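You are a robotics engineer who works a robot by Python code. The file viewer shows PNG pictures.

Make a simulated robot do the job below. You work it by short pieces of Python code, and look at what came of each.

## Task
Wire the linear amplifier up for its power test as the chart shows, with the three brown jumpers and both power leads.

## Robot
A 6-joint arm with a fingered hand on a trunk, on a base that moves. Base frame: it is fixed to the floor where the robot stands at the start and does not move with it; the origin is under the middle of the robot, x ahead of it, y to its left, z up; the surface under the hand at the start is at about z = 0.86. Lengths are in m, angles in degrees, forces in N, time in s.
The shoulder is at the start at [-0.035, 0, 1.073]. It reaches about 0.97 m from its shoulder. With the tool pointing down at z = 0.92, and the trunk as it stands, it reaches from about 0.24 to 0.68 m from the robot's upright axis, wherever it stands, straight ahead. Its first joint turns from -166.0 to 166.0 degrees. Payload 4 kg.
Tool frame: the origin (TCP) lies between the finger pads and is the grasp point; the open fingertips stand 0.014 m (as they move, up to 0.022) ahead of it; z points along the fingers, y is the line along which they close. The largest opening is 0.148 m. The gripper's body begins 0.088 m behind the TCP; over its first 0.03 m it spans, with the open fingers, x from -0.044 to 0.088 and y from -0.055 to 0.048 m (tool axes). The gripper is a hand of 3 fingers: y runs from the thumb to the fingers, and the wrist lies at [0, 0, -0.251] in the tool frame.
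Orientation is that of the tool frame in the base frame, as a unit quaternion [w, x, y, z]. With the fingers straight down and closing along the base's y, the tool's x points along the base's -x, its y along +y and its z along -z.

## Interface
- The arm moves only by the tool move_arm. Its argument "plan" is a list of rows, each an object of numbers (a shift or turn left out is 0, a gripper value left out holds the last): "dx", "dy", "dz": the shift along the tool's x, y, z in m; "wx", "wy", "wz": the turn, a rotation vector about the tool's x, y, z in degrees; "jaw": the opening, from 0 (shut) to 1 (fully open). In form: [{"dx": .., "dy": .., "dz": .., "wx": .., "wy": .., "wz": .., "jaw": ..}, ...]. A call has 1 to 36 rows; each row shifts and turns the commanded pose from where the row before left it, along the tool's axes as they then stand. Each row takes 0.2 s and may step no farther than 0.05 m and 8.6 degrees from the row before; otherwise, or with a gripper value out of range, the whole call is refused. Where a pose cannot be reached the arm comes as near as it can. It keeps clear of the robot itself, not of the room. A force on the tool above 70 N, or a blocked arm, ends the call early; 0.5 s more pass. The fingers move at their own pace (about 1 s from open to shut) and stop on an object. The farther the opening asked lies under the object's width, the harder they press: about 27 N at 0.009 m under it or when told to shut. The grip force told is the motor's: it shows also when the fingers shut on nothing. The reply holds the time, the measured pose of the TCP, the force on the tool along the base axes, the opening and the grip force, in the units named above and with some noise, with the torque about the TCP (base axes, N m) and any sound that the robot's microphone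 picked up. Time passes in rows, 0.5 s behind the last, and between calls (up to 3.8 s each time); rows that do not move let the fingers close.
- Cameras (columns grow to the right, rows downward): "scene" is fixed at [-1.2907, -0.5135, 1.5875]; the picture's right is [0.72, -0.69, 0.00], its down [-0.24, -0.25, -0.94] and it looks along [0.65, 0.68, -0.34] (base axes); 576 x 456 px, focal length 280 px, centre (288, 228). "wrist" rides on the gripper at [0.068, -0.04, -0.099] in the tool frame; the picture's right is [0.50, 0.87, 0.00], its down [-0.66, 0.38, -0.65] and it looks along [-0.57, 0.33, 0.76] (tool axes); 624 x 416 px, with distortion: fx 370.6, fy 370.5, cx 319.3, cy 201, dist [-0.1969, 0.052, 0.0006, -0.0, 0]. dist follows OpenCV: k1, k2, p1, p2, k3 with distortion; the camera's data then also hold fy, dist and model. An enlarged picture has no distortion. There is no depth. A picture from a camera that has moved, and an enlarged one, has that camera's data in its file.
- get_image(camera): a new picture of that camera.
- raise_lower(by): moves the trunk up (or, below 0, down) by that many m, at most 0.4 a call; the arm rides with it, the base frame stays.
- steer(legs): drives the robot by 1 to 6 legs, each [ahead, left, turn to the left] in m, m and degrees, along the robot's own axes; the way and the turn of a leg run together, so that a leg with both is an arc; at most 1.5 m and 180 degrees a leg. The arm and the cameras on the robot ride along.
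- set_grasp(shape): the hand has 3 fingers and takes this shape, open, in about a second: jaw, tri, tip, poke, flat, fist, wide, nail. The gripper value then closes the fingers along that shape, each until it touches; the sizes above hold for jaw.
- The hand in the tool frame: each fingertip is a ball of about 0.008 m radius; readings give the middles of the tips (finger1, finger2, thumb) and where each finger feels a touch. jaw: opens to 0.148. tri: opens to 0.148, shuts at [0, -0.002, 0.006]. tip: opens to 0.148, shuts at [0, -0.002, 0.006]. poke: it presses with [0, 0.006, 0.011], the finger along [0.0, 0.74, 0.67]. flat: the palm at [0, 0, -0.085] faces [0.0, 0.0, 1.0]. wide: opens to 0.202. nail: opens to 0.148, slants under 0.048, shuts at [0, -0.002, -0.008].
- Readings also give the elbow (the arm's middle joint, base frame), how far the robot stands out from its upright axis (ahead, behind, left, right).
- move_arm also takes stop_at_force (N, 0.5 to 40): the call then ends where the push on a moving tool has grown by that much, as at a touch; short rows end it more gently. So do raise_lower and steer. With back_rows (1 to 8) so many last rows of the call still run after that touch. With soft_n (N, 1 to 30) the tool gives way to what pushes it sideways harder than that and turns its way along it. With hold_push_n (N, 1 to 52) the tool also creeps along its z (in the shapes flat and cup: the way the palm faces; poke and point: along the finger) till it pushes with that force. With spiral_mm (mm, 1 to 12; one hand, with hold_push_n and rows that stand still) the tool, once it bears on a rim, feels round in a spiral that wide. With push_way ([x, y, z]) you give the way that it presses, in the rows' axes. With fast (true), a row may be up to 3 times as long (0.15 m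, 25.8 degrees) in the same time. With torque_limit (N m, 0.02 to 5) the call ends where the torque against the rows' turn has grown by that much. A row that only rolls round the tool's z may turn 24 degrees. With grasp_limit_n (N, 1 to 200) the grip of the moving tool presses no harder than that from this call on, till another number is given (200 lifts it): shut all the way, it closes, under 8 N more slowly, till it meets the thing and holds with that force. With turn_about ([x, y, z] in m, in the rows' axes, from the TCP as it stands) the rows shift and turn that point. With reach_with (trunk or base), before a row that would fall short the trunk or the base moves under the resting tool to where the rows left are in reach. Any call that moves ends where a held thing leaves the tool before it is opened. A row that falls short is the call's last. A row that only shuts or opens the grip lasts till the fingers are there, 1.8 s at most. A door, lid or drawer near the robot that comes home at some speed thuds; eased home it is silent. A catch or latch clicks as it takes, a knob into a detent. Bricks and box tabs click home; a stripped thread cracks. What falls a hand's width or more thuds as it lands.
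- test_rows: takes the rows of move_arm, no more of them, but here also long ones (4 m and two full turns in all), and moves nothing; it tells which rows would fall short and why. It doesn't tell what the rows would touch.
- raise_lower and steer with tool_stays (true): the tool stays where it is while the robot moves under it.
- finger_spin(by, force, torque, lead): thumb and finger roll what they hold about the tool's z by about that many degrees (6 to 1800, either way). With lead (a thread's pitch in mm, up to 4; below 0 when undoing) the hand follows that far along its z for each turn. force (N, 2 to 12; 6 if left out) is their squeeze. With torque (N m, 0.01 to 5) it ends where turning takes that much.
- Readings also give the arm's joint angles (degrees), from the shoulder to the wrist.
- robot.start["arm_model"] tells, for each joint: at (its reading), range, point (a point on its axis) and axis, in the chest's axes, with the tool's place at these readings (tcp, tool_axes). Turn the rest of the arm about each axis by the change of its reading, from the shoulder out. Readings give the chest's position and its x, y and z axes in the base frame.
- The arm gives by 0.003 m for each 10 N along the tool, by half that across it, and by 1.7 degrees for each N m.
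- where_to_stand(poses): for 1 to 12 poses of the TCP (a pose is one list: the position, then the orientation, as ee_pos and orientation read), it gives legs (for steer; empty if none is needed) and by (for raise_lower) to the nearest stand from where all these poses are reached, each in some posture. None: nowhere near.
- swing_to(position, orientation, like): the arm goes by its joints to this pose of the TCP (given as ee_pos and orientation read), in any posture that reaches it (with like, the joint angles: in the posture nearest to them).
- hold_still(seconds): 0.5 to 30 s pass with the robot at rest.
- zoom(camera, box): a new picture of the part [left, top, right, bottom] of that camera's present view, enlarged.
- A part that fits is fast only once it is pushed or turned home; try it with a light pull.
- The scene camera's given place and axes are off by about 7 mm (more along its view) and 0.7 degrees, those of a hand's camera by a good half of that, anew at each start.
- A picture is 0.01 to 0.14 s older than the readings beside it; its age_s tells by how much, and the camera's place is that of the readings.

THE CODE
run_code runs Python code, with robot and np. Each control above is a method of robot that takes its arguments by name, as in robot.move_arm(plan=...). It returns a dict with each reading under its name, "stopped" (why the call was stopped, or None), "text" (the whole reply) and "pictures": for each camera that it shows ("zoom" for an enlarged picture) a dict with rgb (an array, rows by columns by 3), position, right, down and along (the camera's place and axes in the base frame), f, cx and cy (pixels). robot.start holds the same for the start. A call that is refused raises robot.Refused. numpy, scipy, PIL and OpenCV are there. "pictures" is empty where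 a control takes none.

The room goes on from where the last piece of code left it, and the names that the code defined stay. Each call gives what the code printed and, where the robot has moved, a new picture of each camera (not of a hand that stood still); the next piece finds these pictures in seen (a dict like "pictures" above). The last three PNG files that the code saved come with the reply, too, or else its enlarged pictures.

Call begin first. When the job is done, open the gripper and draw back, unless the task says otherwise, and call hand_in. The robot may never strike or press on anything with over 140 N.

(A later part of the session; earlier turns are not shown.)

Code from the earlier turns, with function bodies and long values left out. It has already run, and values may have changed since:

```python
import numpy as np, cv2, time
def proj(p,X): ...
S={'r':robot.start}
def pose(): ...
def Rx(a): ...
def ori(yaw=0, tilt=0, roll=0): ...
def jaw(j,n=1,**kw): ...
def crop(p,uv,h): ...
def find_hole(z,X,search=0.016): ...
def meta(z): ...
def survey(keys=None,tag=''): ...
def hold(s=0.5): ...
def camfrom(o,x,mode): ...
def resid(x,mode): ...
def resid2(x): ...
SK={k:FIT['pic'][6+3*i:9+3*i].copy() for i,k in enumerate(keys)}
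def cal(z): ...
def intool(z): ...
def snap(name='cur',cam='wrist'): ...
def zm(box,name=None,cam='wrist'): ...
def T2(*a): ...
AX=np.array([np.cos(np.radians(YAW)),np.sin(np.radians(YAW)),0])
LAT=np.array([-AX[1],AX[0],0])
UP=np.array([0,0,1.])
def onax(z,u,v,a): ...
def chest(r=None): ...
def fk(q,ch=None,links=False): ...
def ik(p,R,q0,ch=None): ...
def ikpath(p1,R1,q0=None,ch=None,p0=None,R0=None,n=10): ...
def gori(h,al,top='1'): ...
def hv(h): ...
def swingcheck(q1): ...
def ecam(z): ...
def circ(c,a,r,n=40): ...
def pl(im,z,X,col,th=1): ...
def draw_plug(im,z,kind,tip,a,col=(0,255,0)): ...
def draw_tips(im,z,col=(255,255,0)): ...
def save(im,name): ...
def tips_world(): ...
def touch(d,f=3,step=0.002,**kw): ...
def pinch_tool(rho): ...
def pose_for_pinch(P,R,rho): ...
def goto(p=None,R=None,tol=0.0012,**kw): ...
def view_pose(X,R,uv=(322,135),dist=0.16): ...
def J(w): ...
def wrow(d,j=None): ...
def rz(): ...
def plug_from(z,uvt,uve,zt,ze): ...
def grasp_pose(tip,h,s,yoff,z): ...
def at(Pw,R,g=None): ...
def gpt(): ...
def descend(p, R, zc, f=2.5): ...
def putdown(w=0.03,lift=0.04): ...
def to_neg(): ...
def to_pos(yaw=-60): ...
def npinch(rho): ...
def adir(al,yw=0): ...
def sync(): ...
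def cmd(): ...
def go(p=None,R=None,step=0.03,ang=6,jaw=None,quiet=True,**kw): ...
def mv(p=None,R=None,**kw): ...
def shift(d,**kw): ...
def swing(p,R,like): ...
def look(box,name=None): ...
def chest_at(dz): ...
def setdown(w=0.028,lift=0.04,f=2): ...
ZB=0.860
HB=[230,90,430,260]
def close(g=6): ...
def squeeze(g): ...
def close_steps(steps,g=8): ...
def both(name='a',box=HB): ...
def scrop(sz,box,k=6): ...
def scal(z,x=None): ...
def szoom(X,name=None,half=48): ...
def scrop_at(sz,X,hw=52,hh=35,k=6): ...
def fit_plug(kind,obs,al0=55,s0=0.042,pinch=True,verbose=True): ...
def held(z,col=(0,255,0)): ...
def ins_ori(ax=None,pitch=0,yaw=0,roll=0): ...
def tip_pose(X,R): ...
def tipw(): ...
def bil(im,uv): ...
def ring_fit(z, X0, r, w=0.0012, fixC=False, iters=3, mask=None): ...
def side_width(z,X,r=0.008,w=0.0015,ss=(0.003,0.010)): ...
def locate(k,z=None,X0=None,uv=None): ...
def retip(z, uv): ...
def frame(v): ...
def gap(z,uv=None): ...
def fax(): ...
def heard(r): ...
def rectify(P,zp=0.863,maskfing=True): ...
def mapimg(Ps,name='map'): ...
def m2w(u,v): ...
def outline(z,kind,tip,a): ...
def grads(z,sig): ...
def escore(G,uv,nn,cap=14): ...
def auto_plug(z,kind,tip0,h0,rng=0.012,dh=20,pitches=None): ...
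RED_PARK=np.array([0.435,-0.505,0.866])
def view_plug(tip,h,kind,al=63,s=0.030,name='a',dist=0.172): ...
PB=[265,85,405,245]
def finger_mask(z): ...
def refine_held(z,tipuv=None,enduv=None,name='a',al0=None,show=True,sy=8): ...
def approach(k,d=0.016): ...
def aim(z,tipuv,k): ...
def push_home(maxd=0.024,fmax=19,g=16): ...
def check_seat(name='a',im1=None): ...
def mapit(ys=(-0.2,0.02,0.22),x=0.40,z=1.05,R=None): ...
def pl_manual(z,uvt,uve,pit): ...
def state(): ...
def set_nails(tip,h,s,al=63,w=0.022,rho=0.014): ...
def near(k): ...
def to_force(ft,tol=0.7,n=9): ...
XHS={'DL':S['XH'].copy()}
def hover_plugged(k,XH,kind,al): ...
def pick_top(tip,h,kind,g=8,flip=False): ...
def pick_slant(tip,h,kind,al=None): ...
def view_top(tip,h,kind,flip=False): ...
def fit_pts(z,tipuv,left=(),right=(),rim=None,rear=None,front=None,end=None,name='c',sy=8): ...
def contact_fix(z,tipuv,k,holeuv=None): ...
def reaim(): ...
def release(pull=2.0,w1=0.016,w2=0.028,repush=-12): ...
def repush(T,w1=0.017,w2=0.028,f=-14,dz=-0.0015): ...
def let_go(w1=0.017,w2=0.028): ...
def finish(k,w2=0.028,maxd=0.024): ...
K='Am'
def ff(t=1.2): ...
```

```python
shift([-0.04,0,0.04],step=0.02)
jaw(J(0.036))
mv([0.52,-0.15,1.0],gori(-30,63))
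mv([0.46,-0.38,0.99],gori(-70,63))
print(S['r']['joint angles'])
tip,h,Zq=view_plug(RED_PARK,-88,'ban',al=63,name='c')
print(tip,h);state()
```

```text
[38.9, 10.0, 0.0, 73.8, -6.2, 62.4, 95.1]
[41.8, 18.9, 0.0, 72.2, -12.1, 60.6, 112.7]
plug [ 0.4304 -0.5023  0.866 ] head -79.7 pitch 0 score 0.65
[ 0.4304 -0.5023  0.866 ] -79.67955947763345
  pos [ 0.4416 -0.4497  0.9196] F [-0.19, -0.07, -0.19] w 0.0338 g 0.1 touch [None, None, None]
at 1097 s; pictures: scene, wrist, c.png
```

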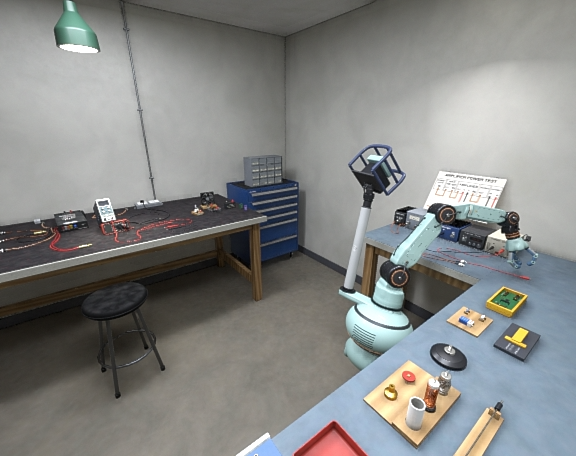

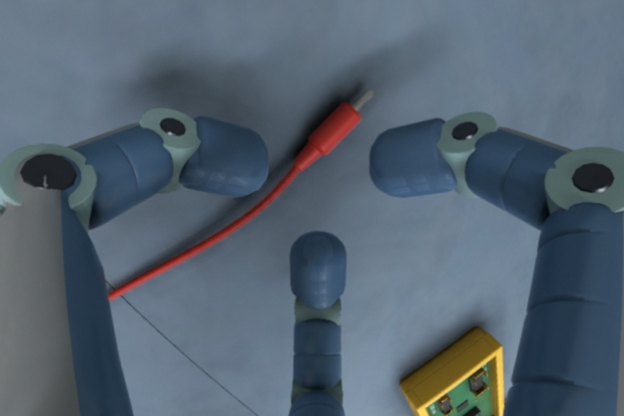

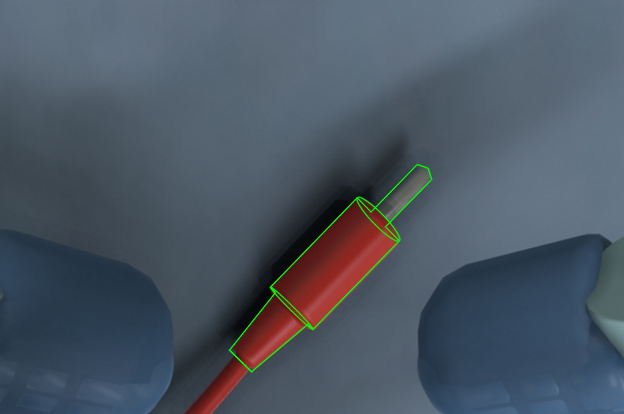

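```python
ok=pick_slant(tip,h,'ban');print(ok);state()
```

```text
stop: stopped in row 8: the force on the tool changed by as much as was aske [ 0.4246 -0.4679  0.8653] [0.3, -0.6, 0.4]
  pos [ 0.4264 -0.4676  0.8653] F [-0.14, -0.4, 0.53] w 0.0214 g 0.1 touch [None, None, [-5, -22, -1]] 
  tips z [0.8804 0.8683 0.8682]
  pos [ 0.4258 -0.4676  0.8652] F [0.16, -0.56, -0.38] w 0.015 g 5.2 touch [[6, 4, -4], None, None] 
  pos [ 0.4256 -0.467   0.8667] F [0.37, 0.11, 2.86] w 0.0098 g 2.0 touch [[2, 0, -5], [-6, 0, -2], [-5, -7, -2]] 
  pos [ 0.4256 -0.4671  0.8669] F [0.1, 0.27, 4.78] w 0.0094 g 8.0 touch [[4, 2, -4], [-8, -1, -2], [-5, -7, -1]] 
  pos [ 0.4246 -0.4693  0.8924] F [0.34, 0.2, -0.66] w 0.0088 g 5.4 touch [[4, 1, -3], [-8, -1, -4], [-4, -7, -5]] 
True
  pos [ 0.4246 -0.4693  0.8924] F [0.34, 0.2, -0.66] w 0.0088 g 5.4 touch [[4, 1, -3], [-8, -1, -4], [-4, -7, -5]]
at 1109 s; pictures: scene, wrist, a.png
```

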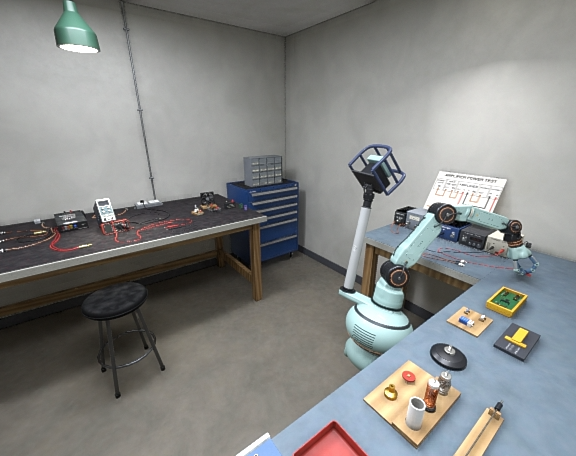

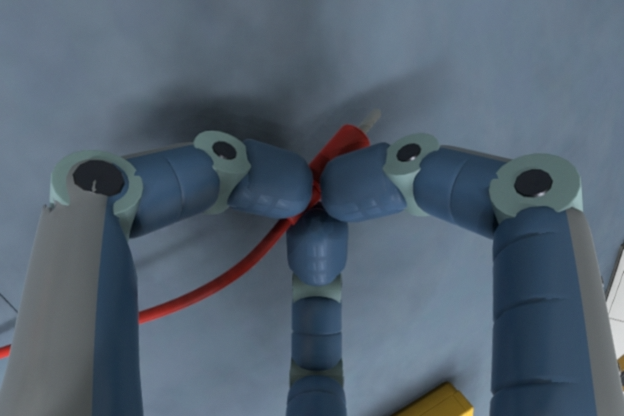

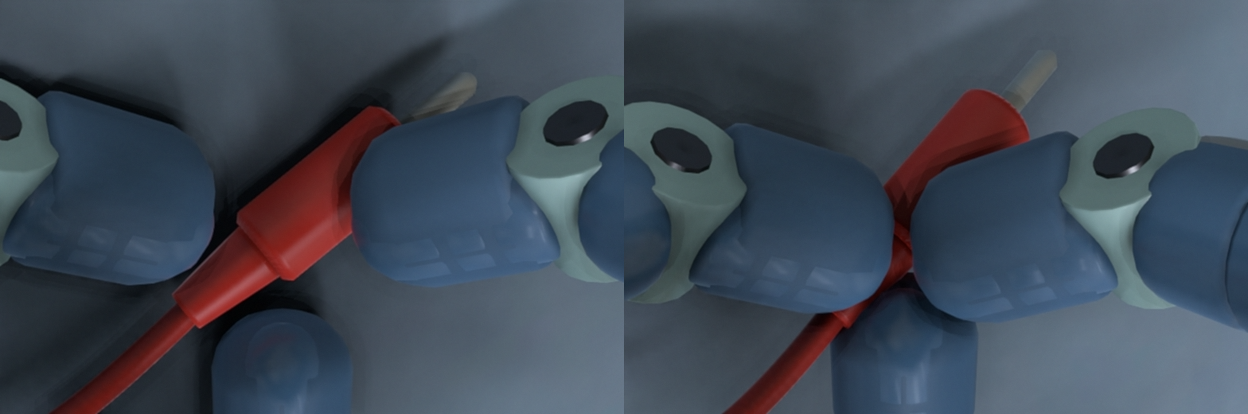

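```python
squeeze(13);hold(1);state();z=look(PB,'a')
```

```text
pos [ 0.4246 -0.4693  0.8923] F [-0.06, 0.21, -0.07] w 0.0065 g 9.3 touch [[2, 0, -7], [-6, 1, -4], [-1, -5, -6]] 
  pos [ 0.4246 -0.4693  0.8923] F [-0.13, 0.38, -0.16] w 0.0065 g 9.3 touch [None, [-6, 1, -5], [-2, -5, -7]]
at 1113 s; pictures: scene, wrist, a.png
```

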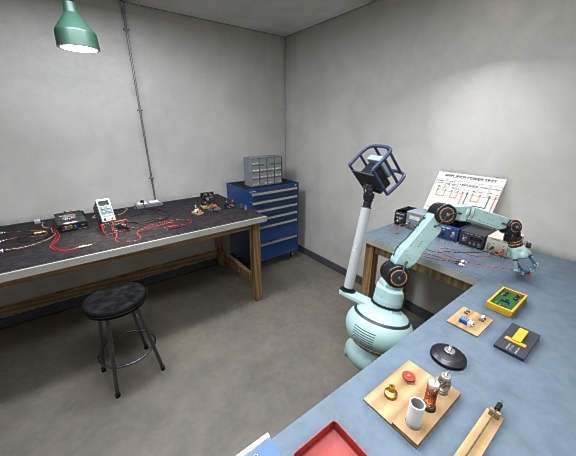

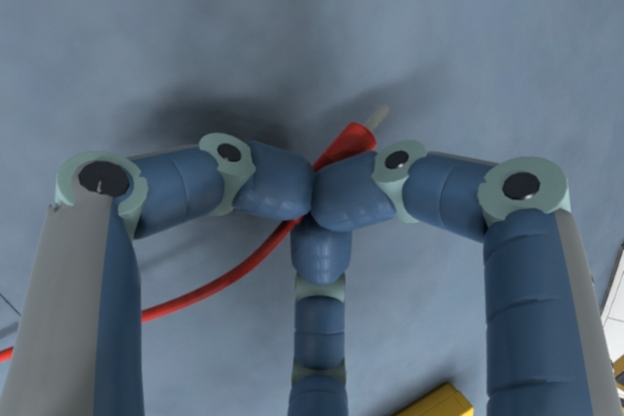

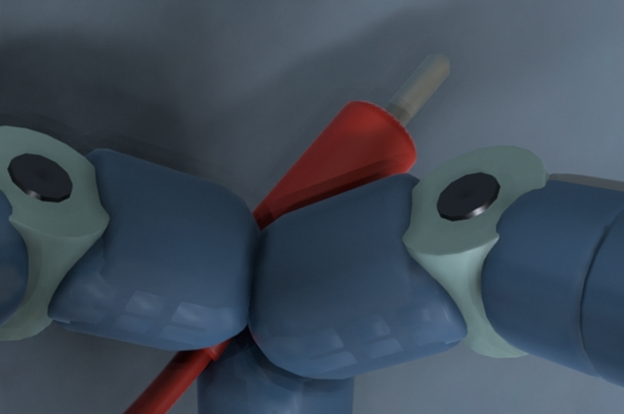

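```python
mv([0.45,-0.46,0.925],gori(-55,58),step=0.012,ang=4)
mv([0.50,-0.40,0.94],gori(-15,58),step=0.012,ang=4)
mv([0.52,-0.30,0.95],gori(10,58),step=0.015,ang=4)
mv([0.52,-0.15,0.955],gori(15,58),step=0.015,ang=4)
hold();state();zs=szoom(np.array([0.5,-0.15,0.88]),'a',half=60)
```

```text
pos [ 0.5215 -0.1499  0.9552] F [0.08, 0.06, -0.21] w 0.0065 g 9.4 touch [None, [-6, 2, -5], [-2, -6, -6]]
at 1122 s; pictures: scene, wrist, a.png
```

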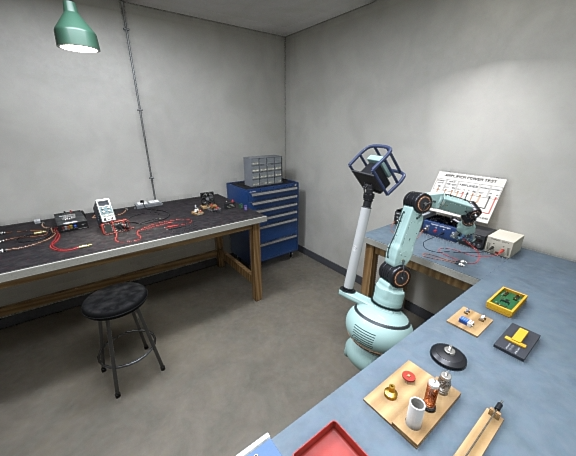

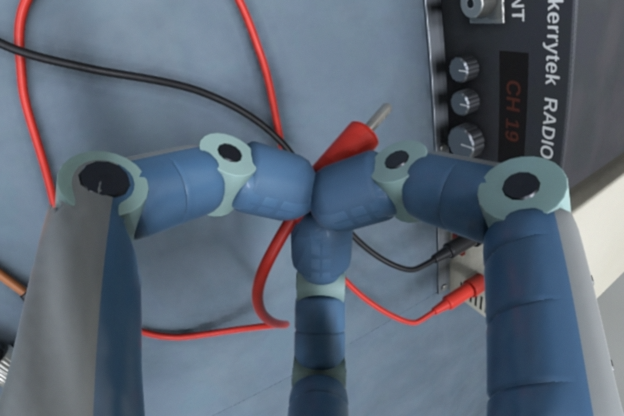

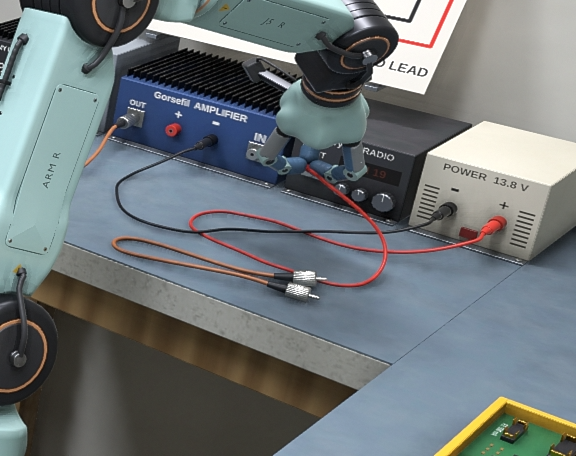

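```python
mv([0.54,0.0,0.96],gori(10,56),step=0.015,ang=4)
mv([0.57,0.072,0.95],gori(-5,54),step=0.015,ang=4)
state();K='Ap'
Ri=ins_ori();mv(tip_pose(SK[K]-AX*0.04+UP*0.003,Ri),Ri,step=0.01,ang=3,stop_at_force=4)
z=look(PB,'a');state();print(S['r']['joint angles']);print(proj(z,tipw()))
zs=szoom(np.array([0.5,-0.05,0.88]),'b',half=60)
```

```text
pos [0.5703 0.0731 0.9527] F [0.1, 0.2, 0.1] w 0.0064 g 9.3 touch [None, [-6, 1, -6], [-2, -6, -6]] 
  pos [0.6117 0.071  0.909 ] F [-0.2, 0.3, -0.17] w 0.0064 g 9.4 touch [None, [-6, 2, -5], [-2, -6, -6]] 
[-13.1, 3.2, 0.0, 100.2, -36.5, 26.9, 106.5]
[[428.2157  64.8854]]
at 1130 s; pictures: scene, wrist, a.png, b.png
```

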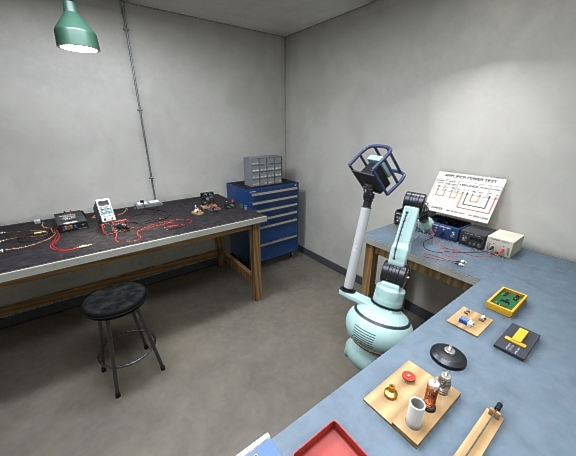

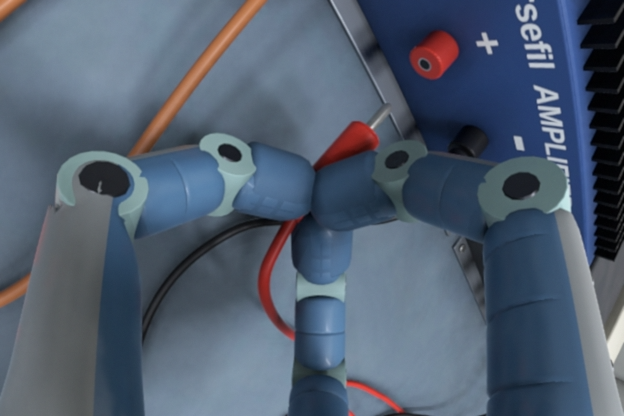

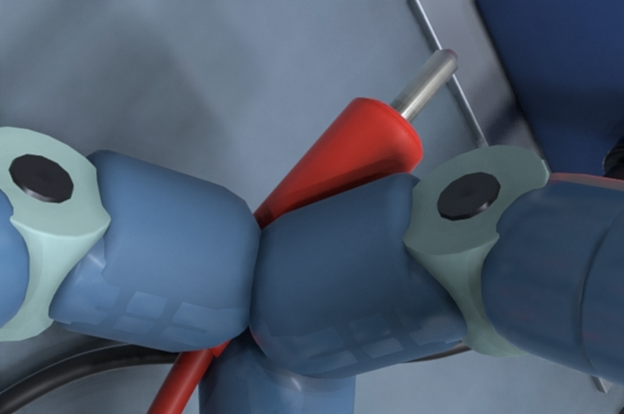

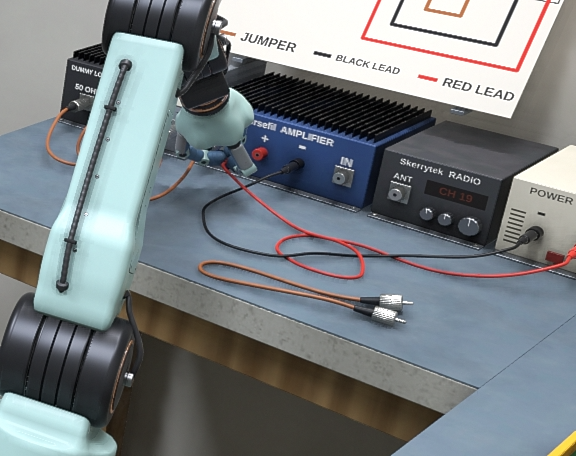

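```python
im=refine_held(z,(449,57),(212,350),name='c')
z=near(K)
```

```text
tip [0.0247 0.0145 0.0257] al,yaw [45.1 -1.4] s 0.0454 sd [0.0004 0.0003 0.0007 1.2008 0.828 ] n 35 priors [ 1.6  0.5 -0.2 -1.4  0.7 -0.4 -1.6]
Ap by z [0.6841 0.0553 0.9005] by width [0.683  0.0564 0.9017] [0.0081 0.0081]
[-12.7, 5.6, 0.0, 100.3, -46.9, 24.0, 117.5]
  pos [0.64   0.0628 0.8988] F [0.07, 0.2, -0.09] w 0.0064 g 8.7 touch [None, [-6, 1, -5], [-2, -6, -6]] 
model tip px [296. 249.]
at 1133 s; pictures: scene, wrist, c.png, b.png, a.png
```

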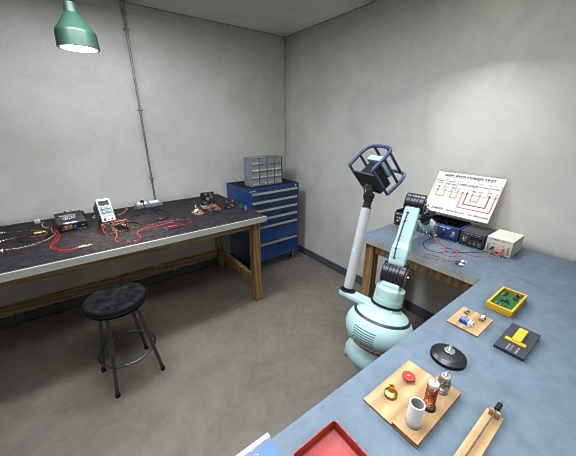

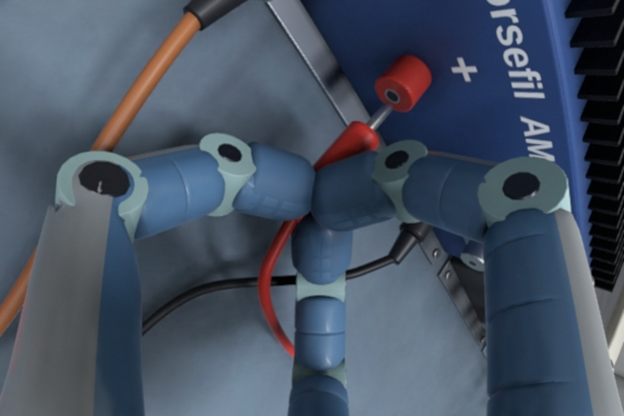

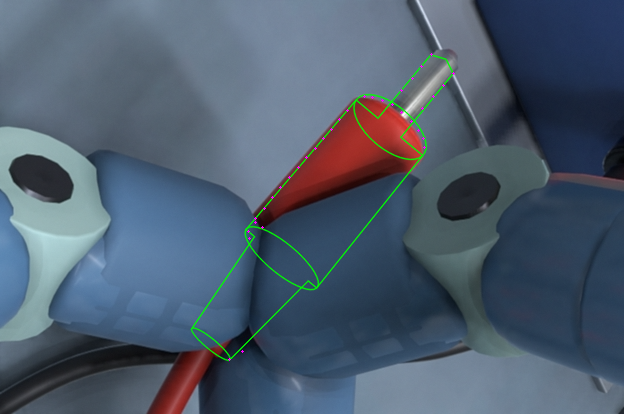

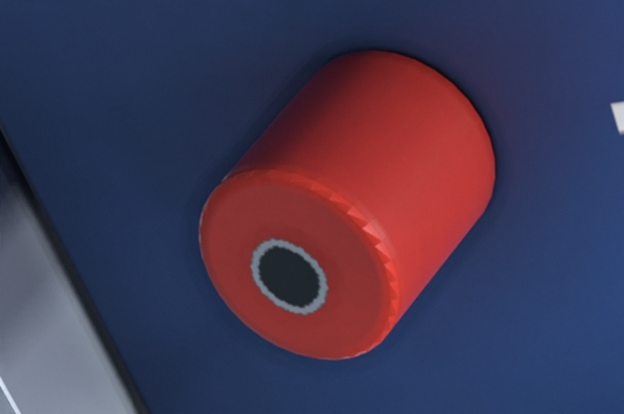

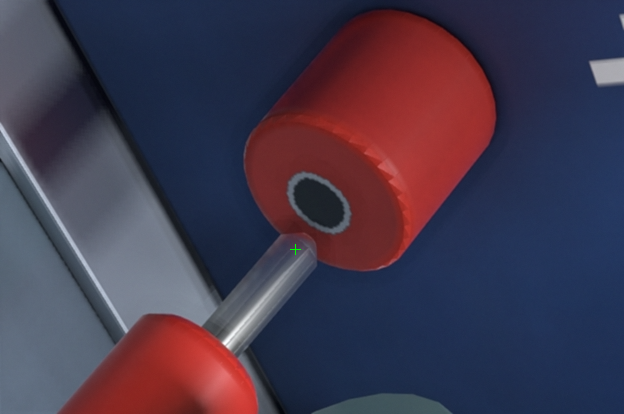

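```python
aim(z,(301,243),K);z=ecam(zm(S['TB'],'a'))
```

```text
tip moved [ 0.3 -0.4 -0.6] mm (along, side, up)
Ap by z [0.6826 0.057  0.9005] by width [0.6818 0.0578 0.9015] [0.0081 0.0081]
hole - tip [ 4.4  0.9 -0.5]
  stop: stopped in row 9: the force on the tool changed by as much as was aske [0.6466 0.0619 0.8964] [-1.7, 0.6, -0.3]
  pos [0.6461 0.062  0.8965] F [-2.42, 0.16, -0.31] w 0.003 g 13.5 touch [None, [-5, 2, -4], [-1, -4, -4]] 
tip - hole [ 2.2 -0.   0. ]
at 1137 s; pictures: scene, wrist, a.png
```

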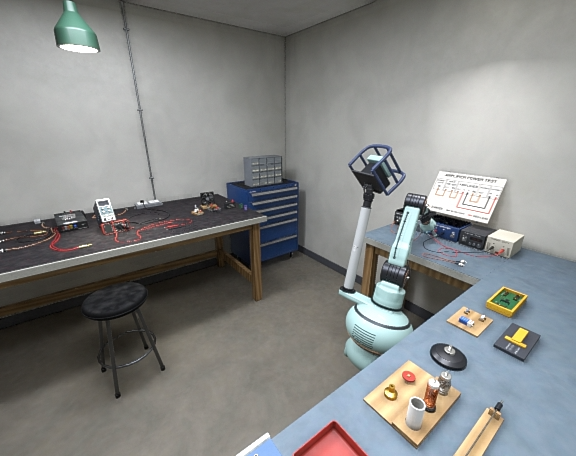

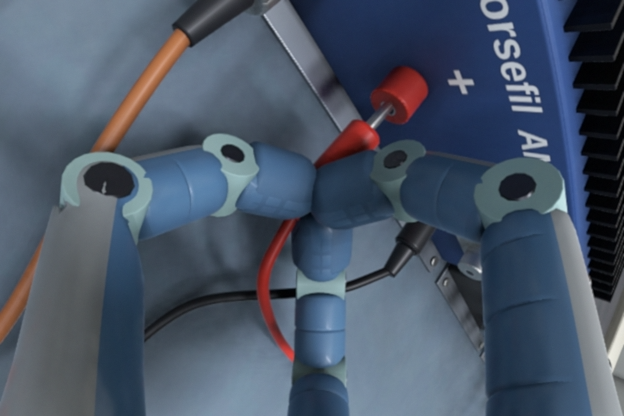

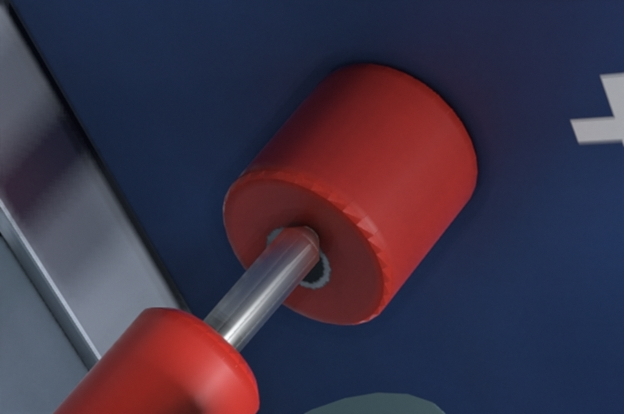

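```python
contact_fix(z,(304,238),K,(298,258));z=reaim()
```

```text
Ap by z [0.6822 0.0568 0.9005] by width [0.6826 0.0563 0.9   ] [0.008 0.008]
tip on face - hole [-0.   1.6  1.1]  model tip - hole [ 1.4 -0.1 -1.1]
al,yaw 48.887185089327026 -4.2666434869730265
  stop: stopped in row 8: the force on the tool changed by as much as was aske [0.6483 0.0614 0.901 ] [0.1, 0.6, -0.3]
  pos [0.6482 0.0615 0.9009] F [-0.26, 0.11, 0.18] w 0.0011 g 8.9 touch [None, [-5, 2, -4], [-1, -4, -3]] 
tip - hole [ 2.5 -0.   0. ]
at 1141 s; pictures: scene, wrist, a.png
```

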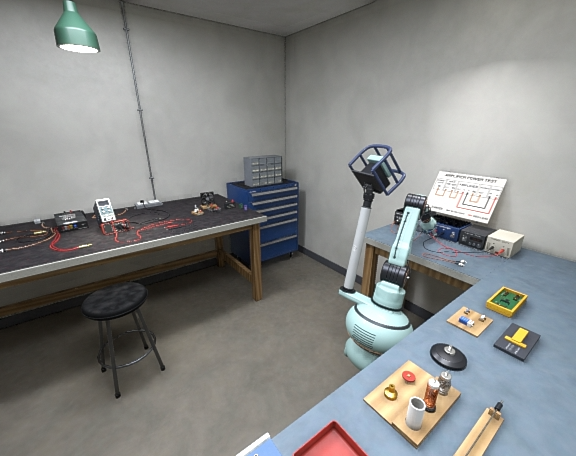

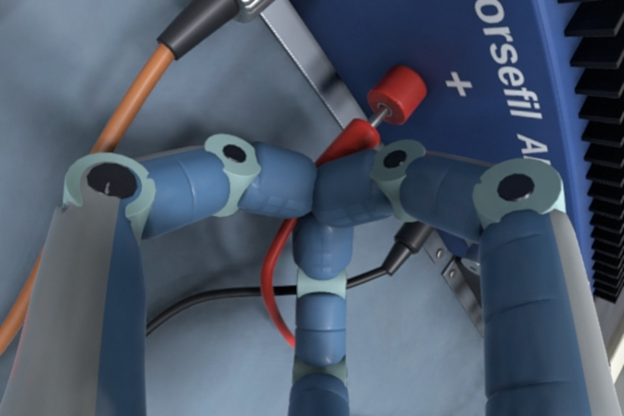

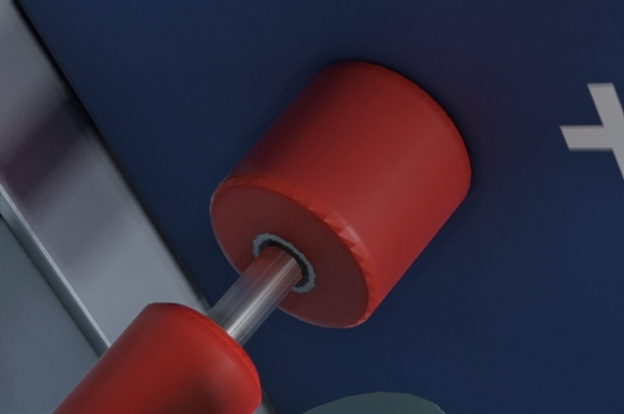

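```python
def pinch_off():
    hold(0.5);pc,Rc=cmd();tc=S['r']['touch']
    if not(tc and tc[1] and tc[2]): return None
    return frame(pc+Rc@((np.array(tc[1])+np.array(tc[2]))/2)-S['XH'])
print(pinch_off(),pinch_off())
def push2(maxd=0.025,fmax=18.5,g=16):
    sn=False
    for i in range(14):
        kw=dict(grasp_limit_n=g) if i==0 else {}
        r=touch(AX*0.002,10,step=0.001,**kw);hh=heard(r);f=ff(0.8);hh+=heard(S['r']);dep=(tipw()-S['XH'])@AX
        print(round(dep*1000,1),f.round(1),S['r']['width'],hh)
        sn|=any('snap' in x for x in hh)
        if f[0]<-fmax or dep>maxd or (sn and f[0]<-15): break
        if not sn and f[0]<-8:
            d=np.array([f[1]-0.3+0.06*f[0],f[2]]);d=np.where(np.abs(d)>0.6,np.clip(d*0.0005,-0.0007,0.0007),0)
            if np.any(d): shift(LAT*d[0]+UP*d[1],step=0.001);print('   side',d*1000)
    save(zm([290,70,419,190])['rgb'],'a');state();return sn
sn=push2();print(sn)
if sn: let_go(w2=0.017);XHS[K]=S['XH'].copy()
```

```text
[-39.5   0.6  -2. ] [-39.5   0.2  -1.9]
4.5 [-3.9  0.   0. ] 0.0 []
6.5 [-3.9 -0.1  0.2] 0.0 []
8.5 [-8.7  0.3  0.2] 0.0 []
  off by [-0.0052  0.0015  0.0027] 0.51
10.5 [-13.9  -0.4   1. ] 0.0 []
   side [-0.7   0.49]
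  off by [-0.0068  0.002   0.0024] 0.38
12.5 [-14.7   0.9   0.8] 0.0 []
  off by [-0.0067  0.002   0.002 ] 0.38
   side [0.   0.42]
14.5 [-12.    1.5   1.6] 0.0 []
   side [0.  0.7]
16.5 [-11.8   1.1   2.3] 0.0 ['heard: snap']
  off by [-0.0055  0.0028  0.0019] 0.37
18.5 [-16.9   0.1   1.4] 0.0 []
  pos [0.6586 0.062  0.9015] F [-16.7, 2.25, 1.37] w 0.0 g 15.9 touch [None, [-6, 2, -3], [-1, -3, -3]] 
True
  f -10.2 ;  f -0.5 ;  pos [0.6407 0.0625 0.9324] F [0.0, -0.19, -0.23] w 0.0168 g 0.0 touch [None, None, None]
at 1163 s; pictures: scene, wrist, a.png, b.png
```

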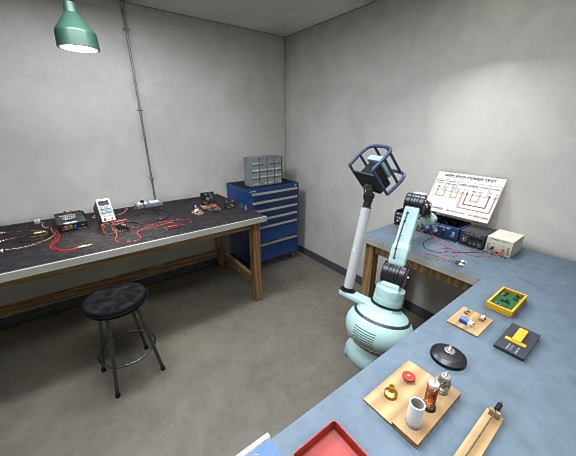

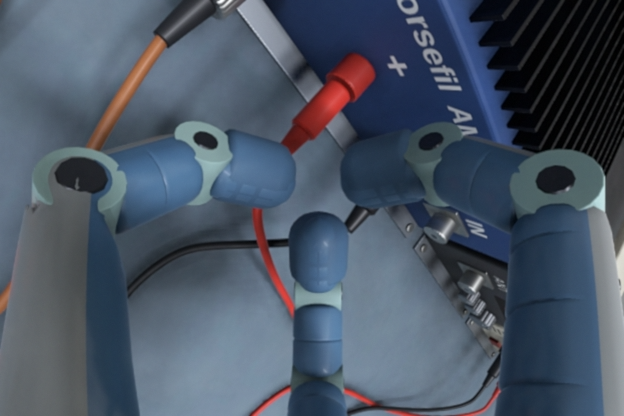

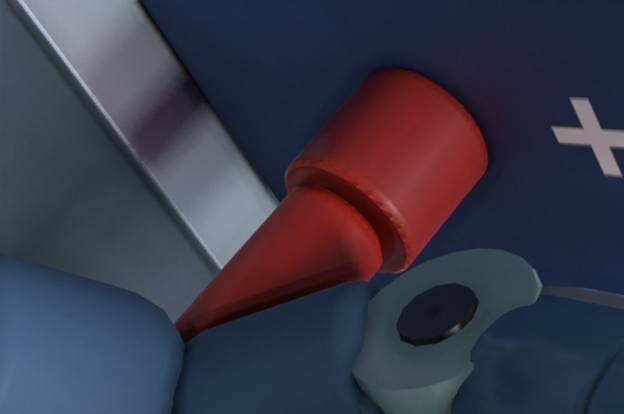

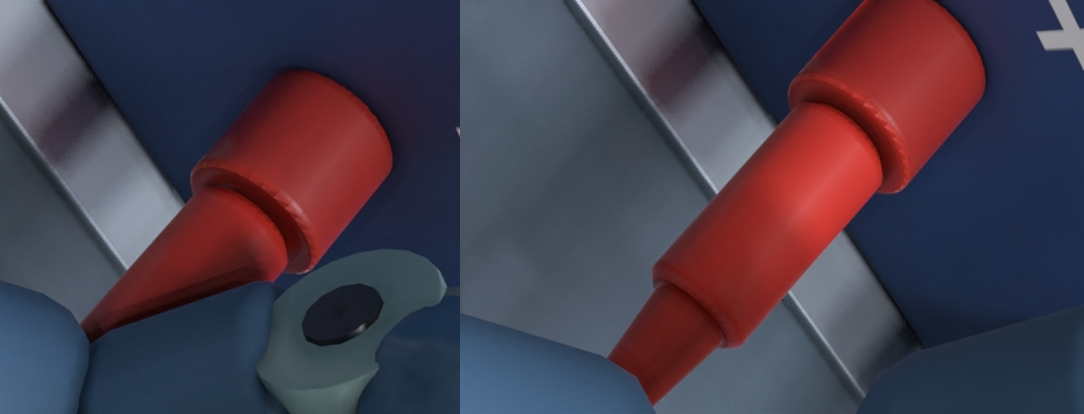

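```python
shift([-0.03,0,0.035],step=0.015)
mapit(ys=(-0.2,0.02),x=0.37)
state()
```

```text
pos [ 0.3707 -0.2005  1.0515] F [0.05, -0.21, 0.48] w 0.0362 g 0.0 touch [None, None, None]
at 1179 s; pictures: scene, wrist, map.png
```

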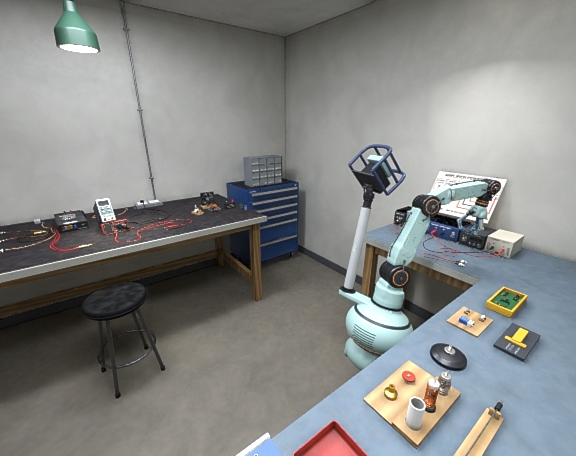

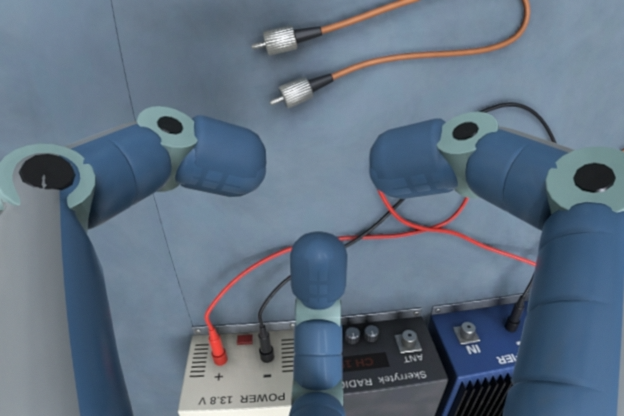

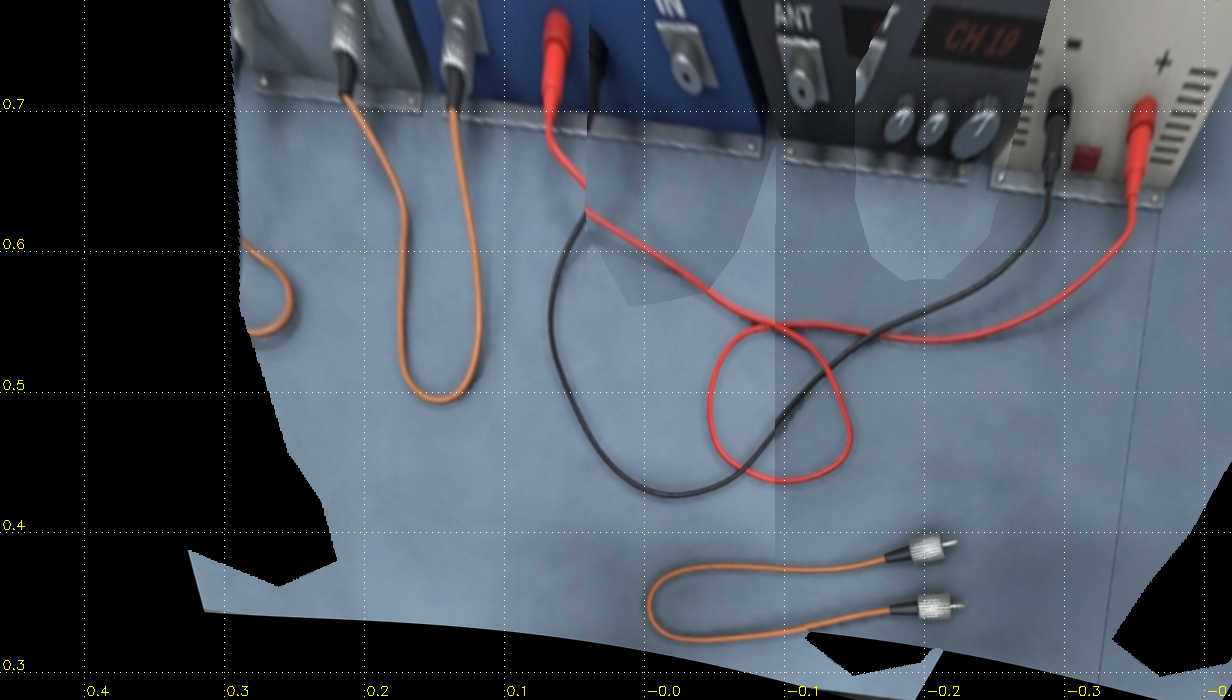

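```python
print(m2w(957,541),m2w(885,558),m2w(963,606),m2w(890,609))
mv([0.40,-0.2,1.0],ori(-100,0));print(S['r']['joint angles'])
mv([0.40,-0.2,0.99],ori(-180,0));print(S['r']['joint angles'])
mv([0.40,-0.2,0.975],ori(-257,0));print(S['r']['joint angles'])
tip,h,zq=view_top(np.array([0.392,-0.222,0.869]),-77,'pl',flip=True);print(tip,h)
```

```text
[ 0.3936 -0.2236] [ 0.3814 -0.1721] [ 0.3471 -0.2279] [ 0.345  -0.1757]
[32.7, -0.2, 0.0, 81.1, 7.5, 87.4, -22.3]
[32.4, -0.2, 0.0, 82.5, 7.6, 86.0, 57.7]
[31.9, -0.4, 0.0, 85.4, 7.3, 83.3, 134.7]
plug [ 0.3864 -0.2237  0.8749] head -80.0 pitch 10 score 0.62
[ 0.3864 -0.2237  0.8749] -79.95698359202129
at 1189 s; pictures: scene, wrist, c.png
```

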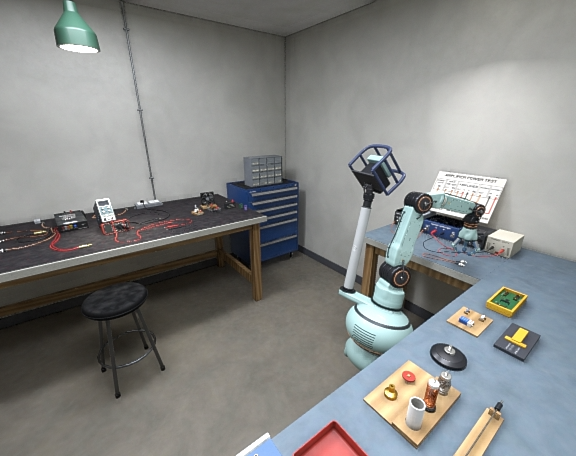

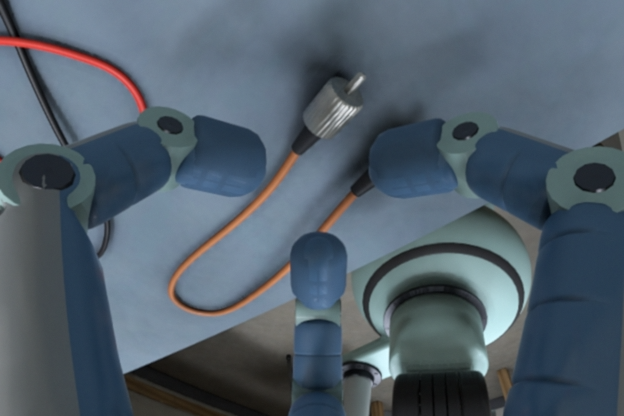

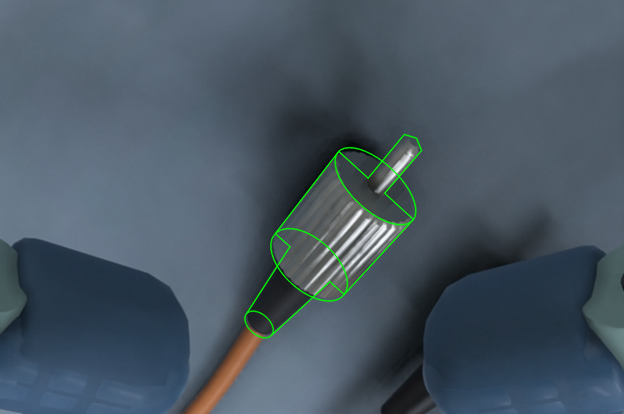

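```python
ok=pick_top(tip,h,'pl',flip=True);print(ok);state();print(S['r']['joint angles'])
```

```text
plug [ 0.3882 -0.2241  0.8749] head -79.9 pitch 10 score 0.6
  stop: stopped in row 10: the force on the tool changed by as much as was ask [ 0.3797 -0.2018  0.8592] [-0.6, 0.6, 0.9]
  tips z [0.867  0.8666 0.8673]
  pos [ 0.3791 -0.2005  0.8591] F [0.14, 0.08, 2.71] w 0.0219 g 5.6 touch [[14, 7, -4], [-11, 5, -4], [0, -17, -5]] 
  pos [ 0.3781 -0.2003  0.8768] F [0.05, 0.07, -0.26] w 0.018 g 8.0 touch [[11, 2, -12], [-10, 2, -10], [1, -13, -11]] 
True
  pos [ 0.3781 -0.2003  0.8768] F [0.05, 0.07, -0.26] w 0.018 g 8.0 touch [[11, 2, -12], [-10, 2, -10], [1, -13, -11]] 
[31.9, -0.8, 0.0, 102.3, 7.9, 67.0, 135.7]
at 1200 s; pictures: scene, wrist, a.png
```

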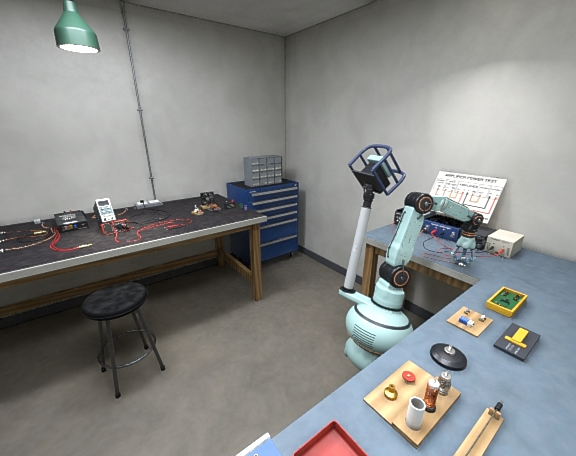

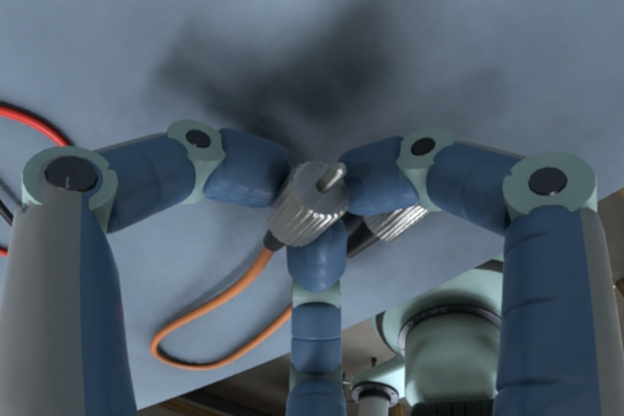

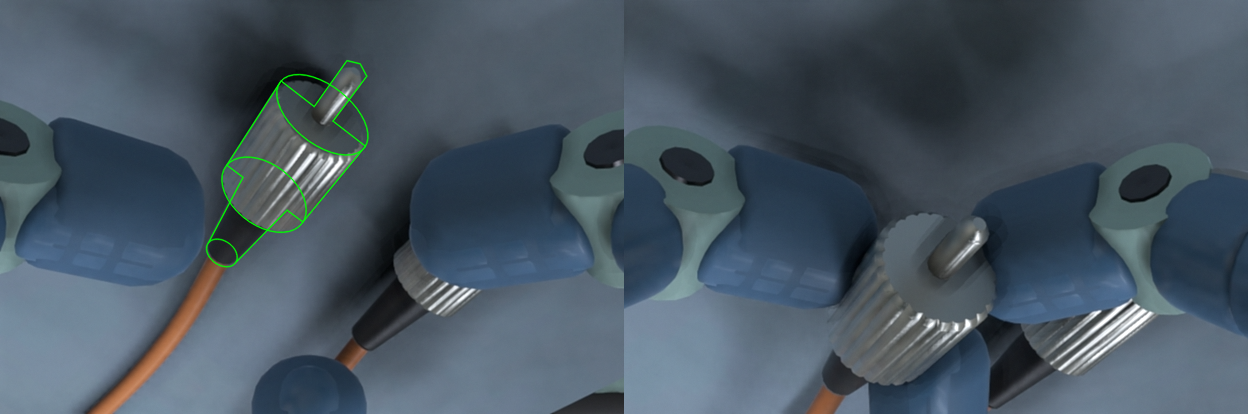

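```python
mv([0.445,-0.24,0.882],ori(-60+180,0),step=0.012,ang=4)
setdown(w=0.036,lift=0.045);hold();state()
```

```text
stop: stopped in row 8: the held thing left the tool; the commanded pose is  [ 0.4444 -0.2404  0.8707] [-0.2, 0.3, 0.8]
  pos [ 0.4435 -0.2378  0.9169] F [0.22, 0.05, -0.51] w 0.0343 g 0.0 touch [None, None, None]
at 1207 s; pictures: scene, wrist
```

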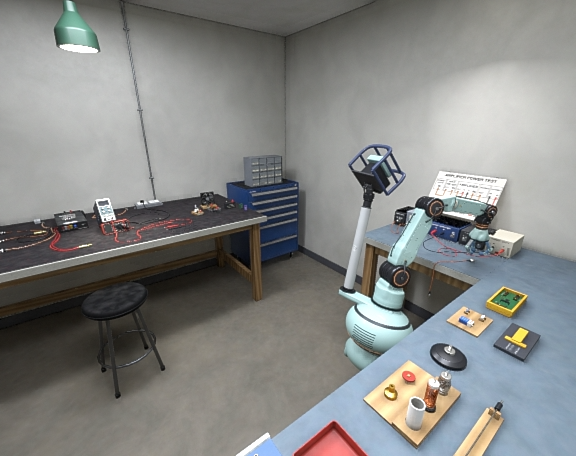

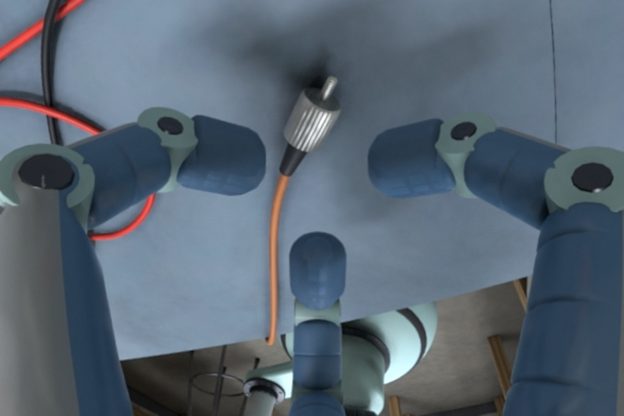

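```python
P0=seen['wrist']
z=ecam(zm([215,20,425,190]))
t,hh,im=auto_plug(z,'pl',np.array([0.457,-0.26,0.875]),-45,dh=20);save(im,'c')
zs=szoom(np.array([0.33,-0.15,0.78]),'a',half=45)
P1=snap();print(np.abs(P1['rgb'].astype(float)-P0['rgb']).mean())
save(np.hstack([P0['rgb'][40:260,230:400],P1['rgb'][40:260,230:400]]),'b')
```

```text
plug [ 0.4553 -0.2523  0.8692] head -53.5 pitch 0 score 0.66
1.1848072300295858
at 1213 s; pictures: c.png, a.png, b.png
```

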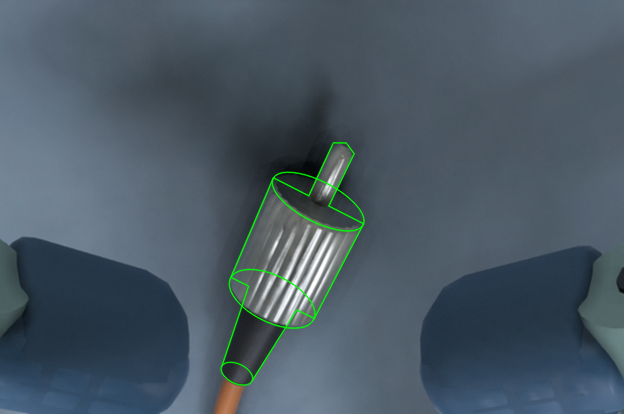

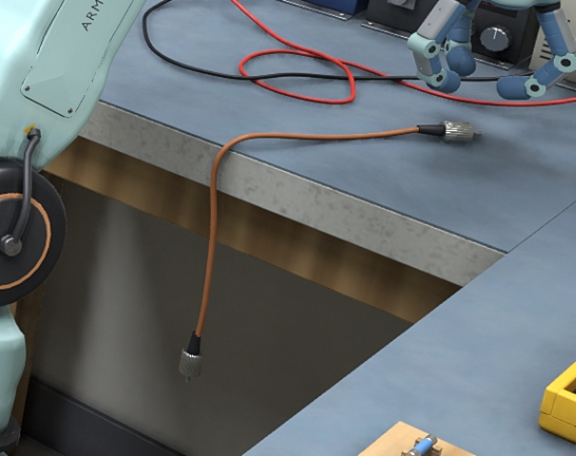

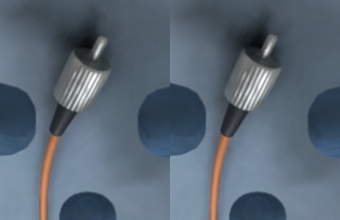

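```python
shift([0,0,0.03],step=0.015)
tip,h,Zq=view_plug(t,hh,'pl',al=50,name='c')
print(tip,h);state()
```

```text
[13.2, -15.1, 0.0, 121.6, -41.0, 35.3, 130.9]
plug [ 0.4564 -0.2537  0.8692] head -53.8 pitch 0 score 0.54
[ 0.4564 -0.2537  0.8692] -53.79783475953417
  pos [ 0.4201 -0.1945  0.9144] F [0.21, 0.21, 0.14] w 0.0343 g 0.2 touch [None, None, None] 
at 1221 s; pictures: scene, wrist, c.png
```

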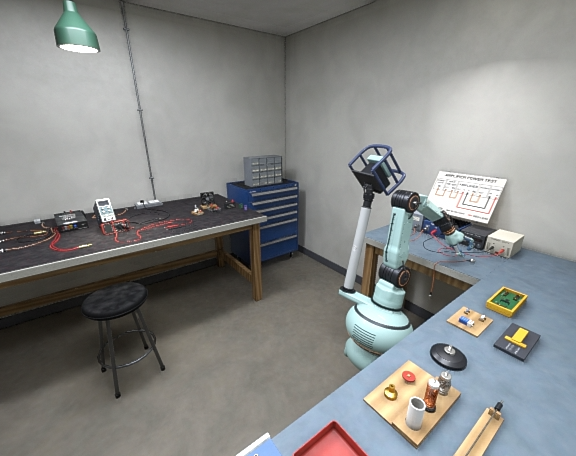

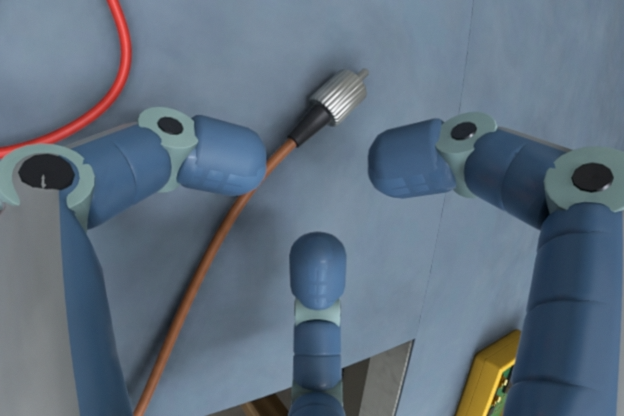

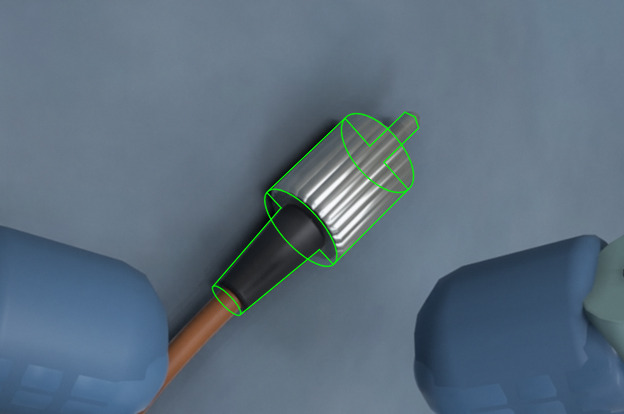

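```python
set_nails(tip,h,0.042,al=50,w=0.026,rho=0.012)
ims=[zm(HB)['rgb']]
if tips_world()[1:,2].max()>ZB+0.0145: print('nails high');save(ims[0],'a')
else:
    close_steps([(0.019,0.0012),(0.012,0.001),(0,0.0006)],g=8)
    ims.append(zm(HB)['rgb'])
    shift([0,0,0.008],step=0.003);hold();state();ims.append(zm(HB)['rgb']);save(np.hstack(ims),'a')
    al=38;S['tip']=np.array([-0.005,-0.003,-0.003])+adir(al)*0.043;S['ax']=adir(al);S['kind']='pl'
```

```text
stop: stopped in row 2: the force on the tool changed by as much as was aske [ 0.4383 -0.2274  0.8711] [1.2, 0.0, 1.2]
  pos [ 0.4383 -0.2276  0.8711] F [-0.4, -0.38, 0.76] w 0.0257 g 0.1 touch [None, None, [-4, -45, -8]] 
  tips z [0.8906 0.8714 0.8707]
  pos [ 0.4369 -0.228   0.8694] F [-0.27, -0.07, 0.51] w 0.0186 g 0.1 touch [None, [-38, 16, -9], [-5, -42, -8]] 
  pos [ 0.437  -0.2276  0.8696] F [0.63, 0.07, 2.51] w 0.0151 g 5.2 touch [[8, 2, -3], [-9, 0, -3], [-5, -7, -3]] 
  pos [ 0.4371 -0.2275  0.8699] F [-0.46, 0.95, 2.96] w 0.0134 g 7.4 touch [[6, 2, -2], [-8, 0, -3], [-5, -8, -2]] 
  pos [ 0.438  -0.2291  0.8768] F [-0.52, 0.43, -0.4] w 0.012 g 5.5 touch [[7, 1, -2], [-9, 0, -3], [-5, -8, -2]]
at 1230 s; pictures: scene, wrist, a.png
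```

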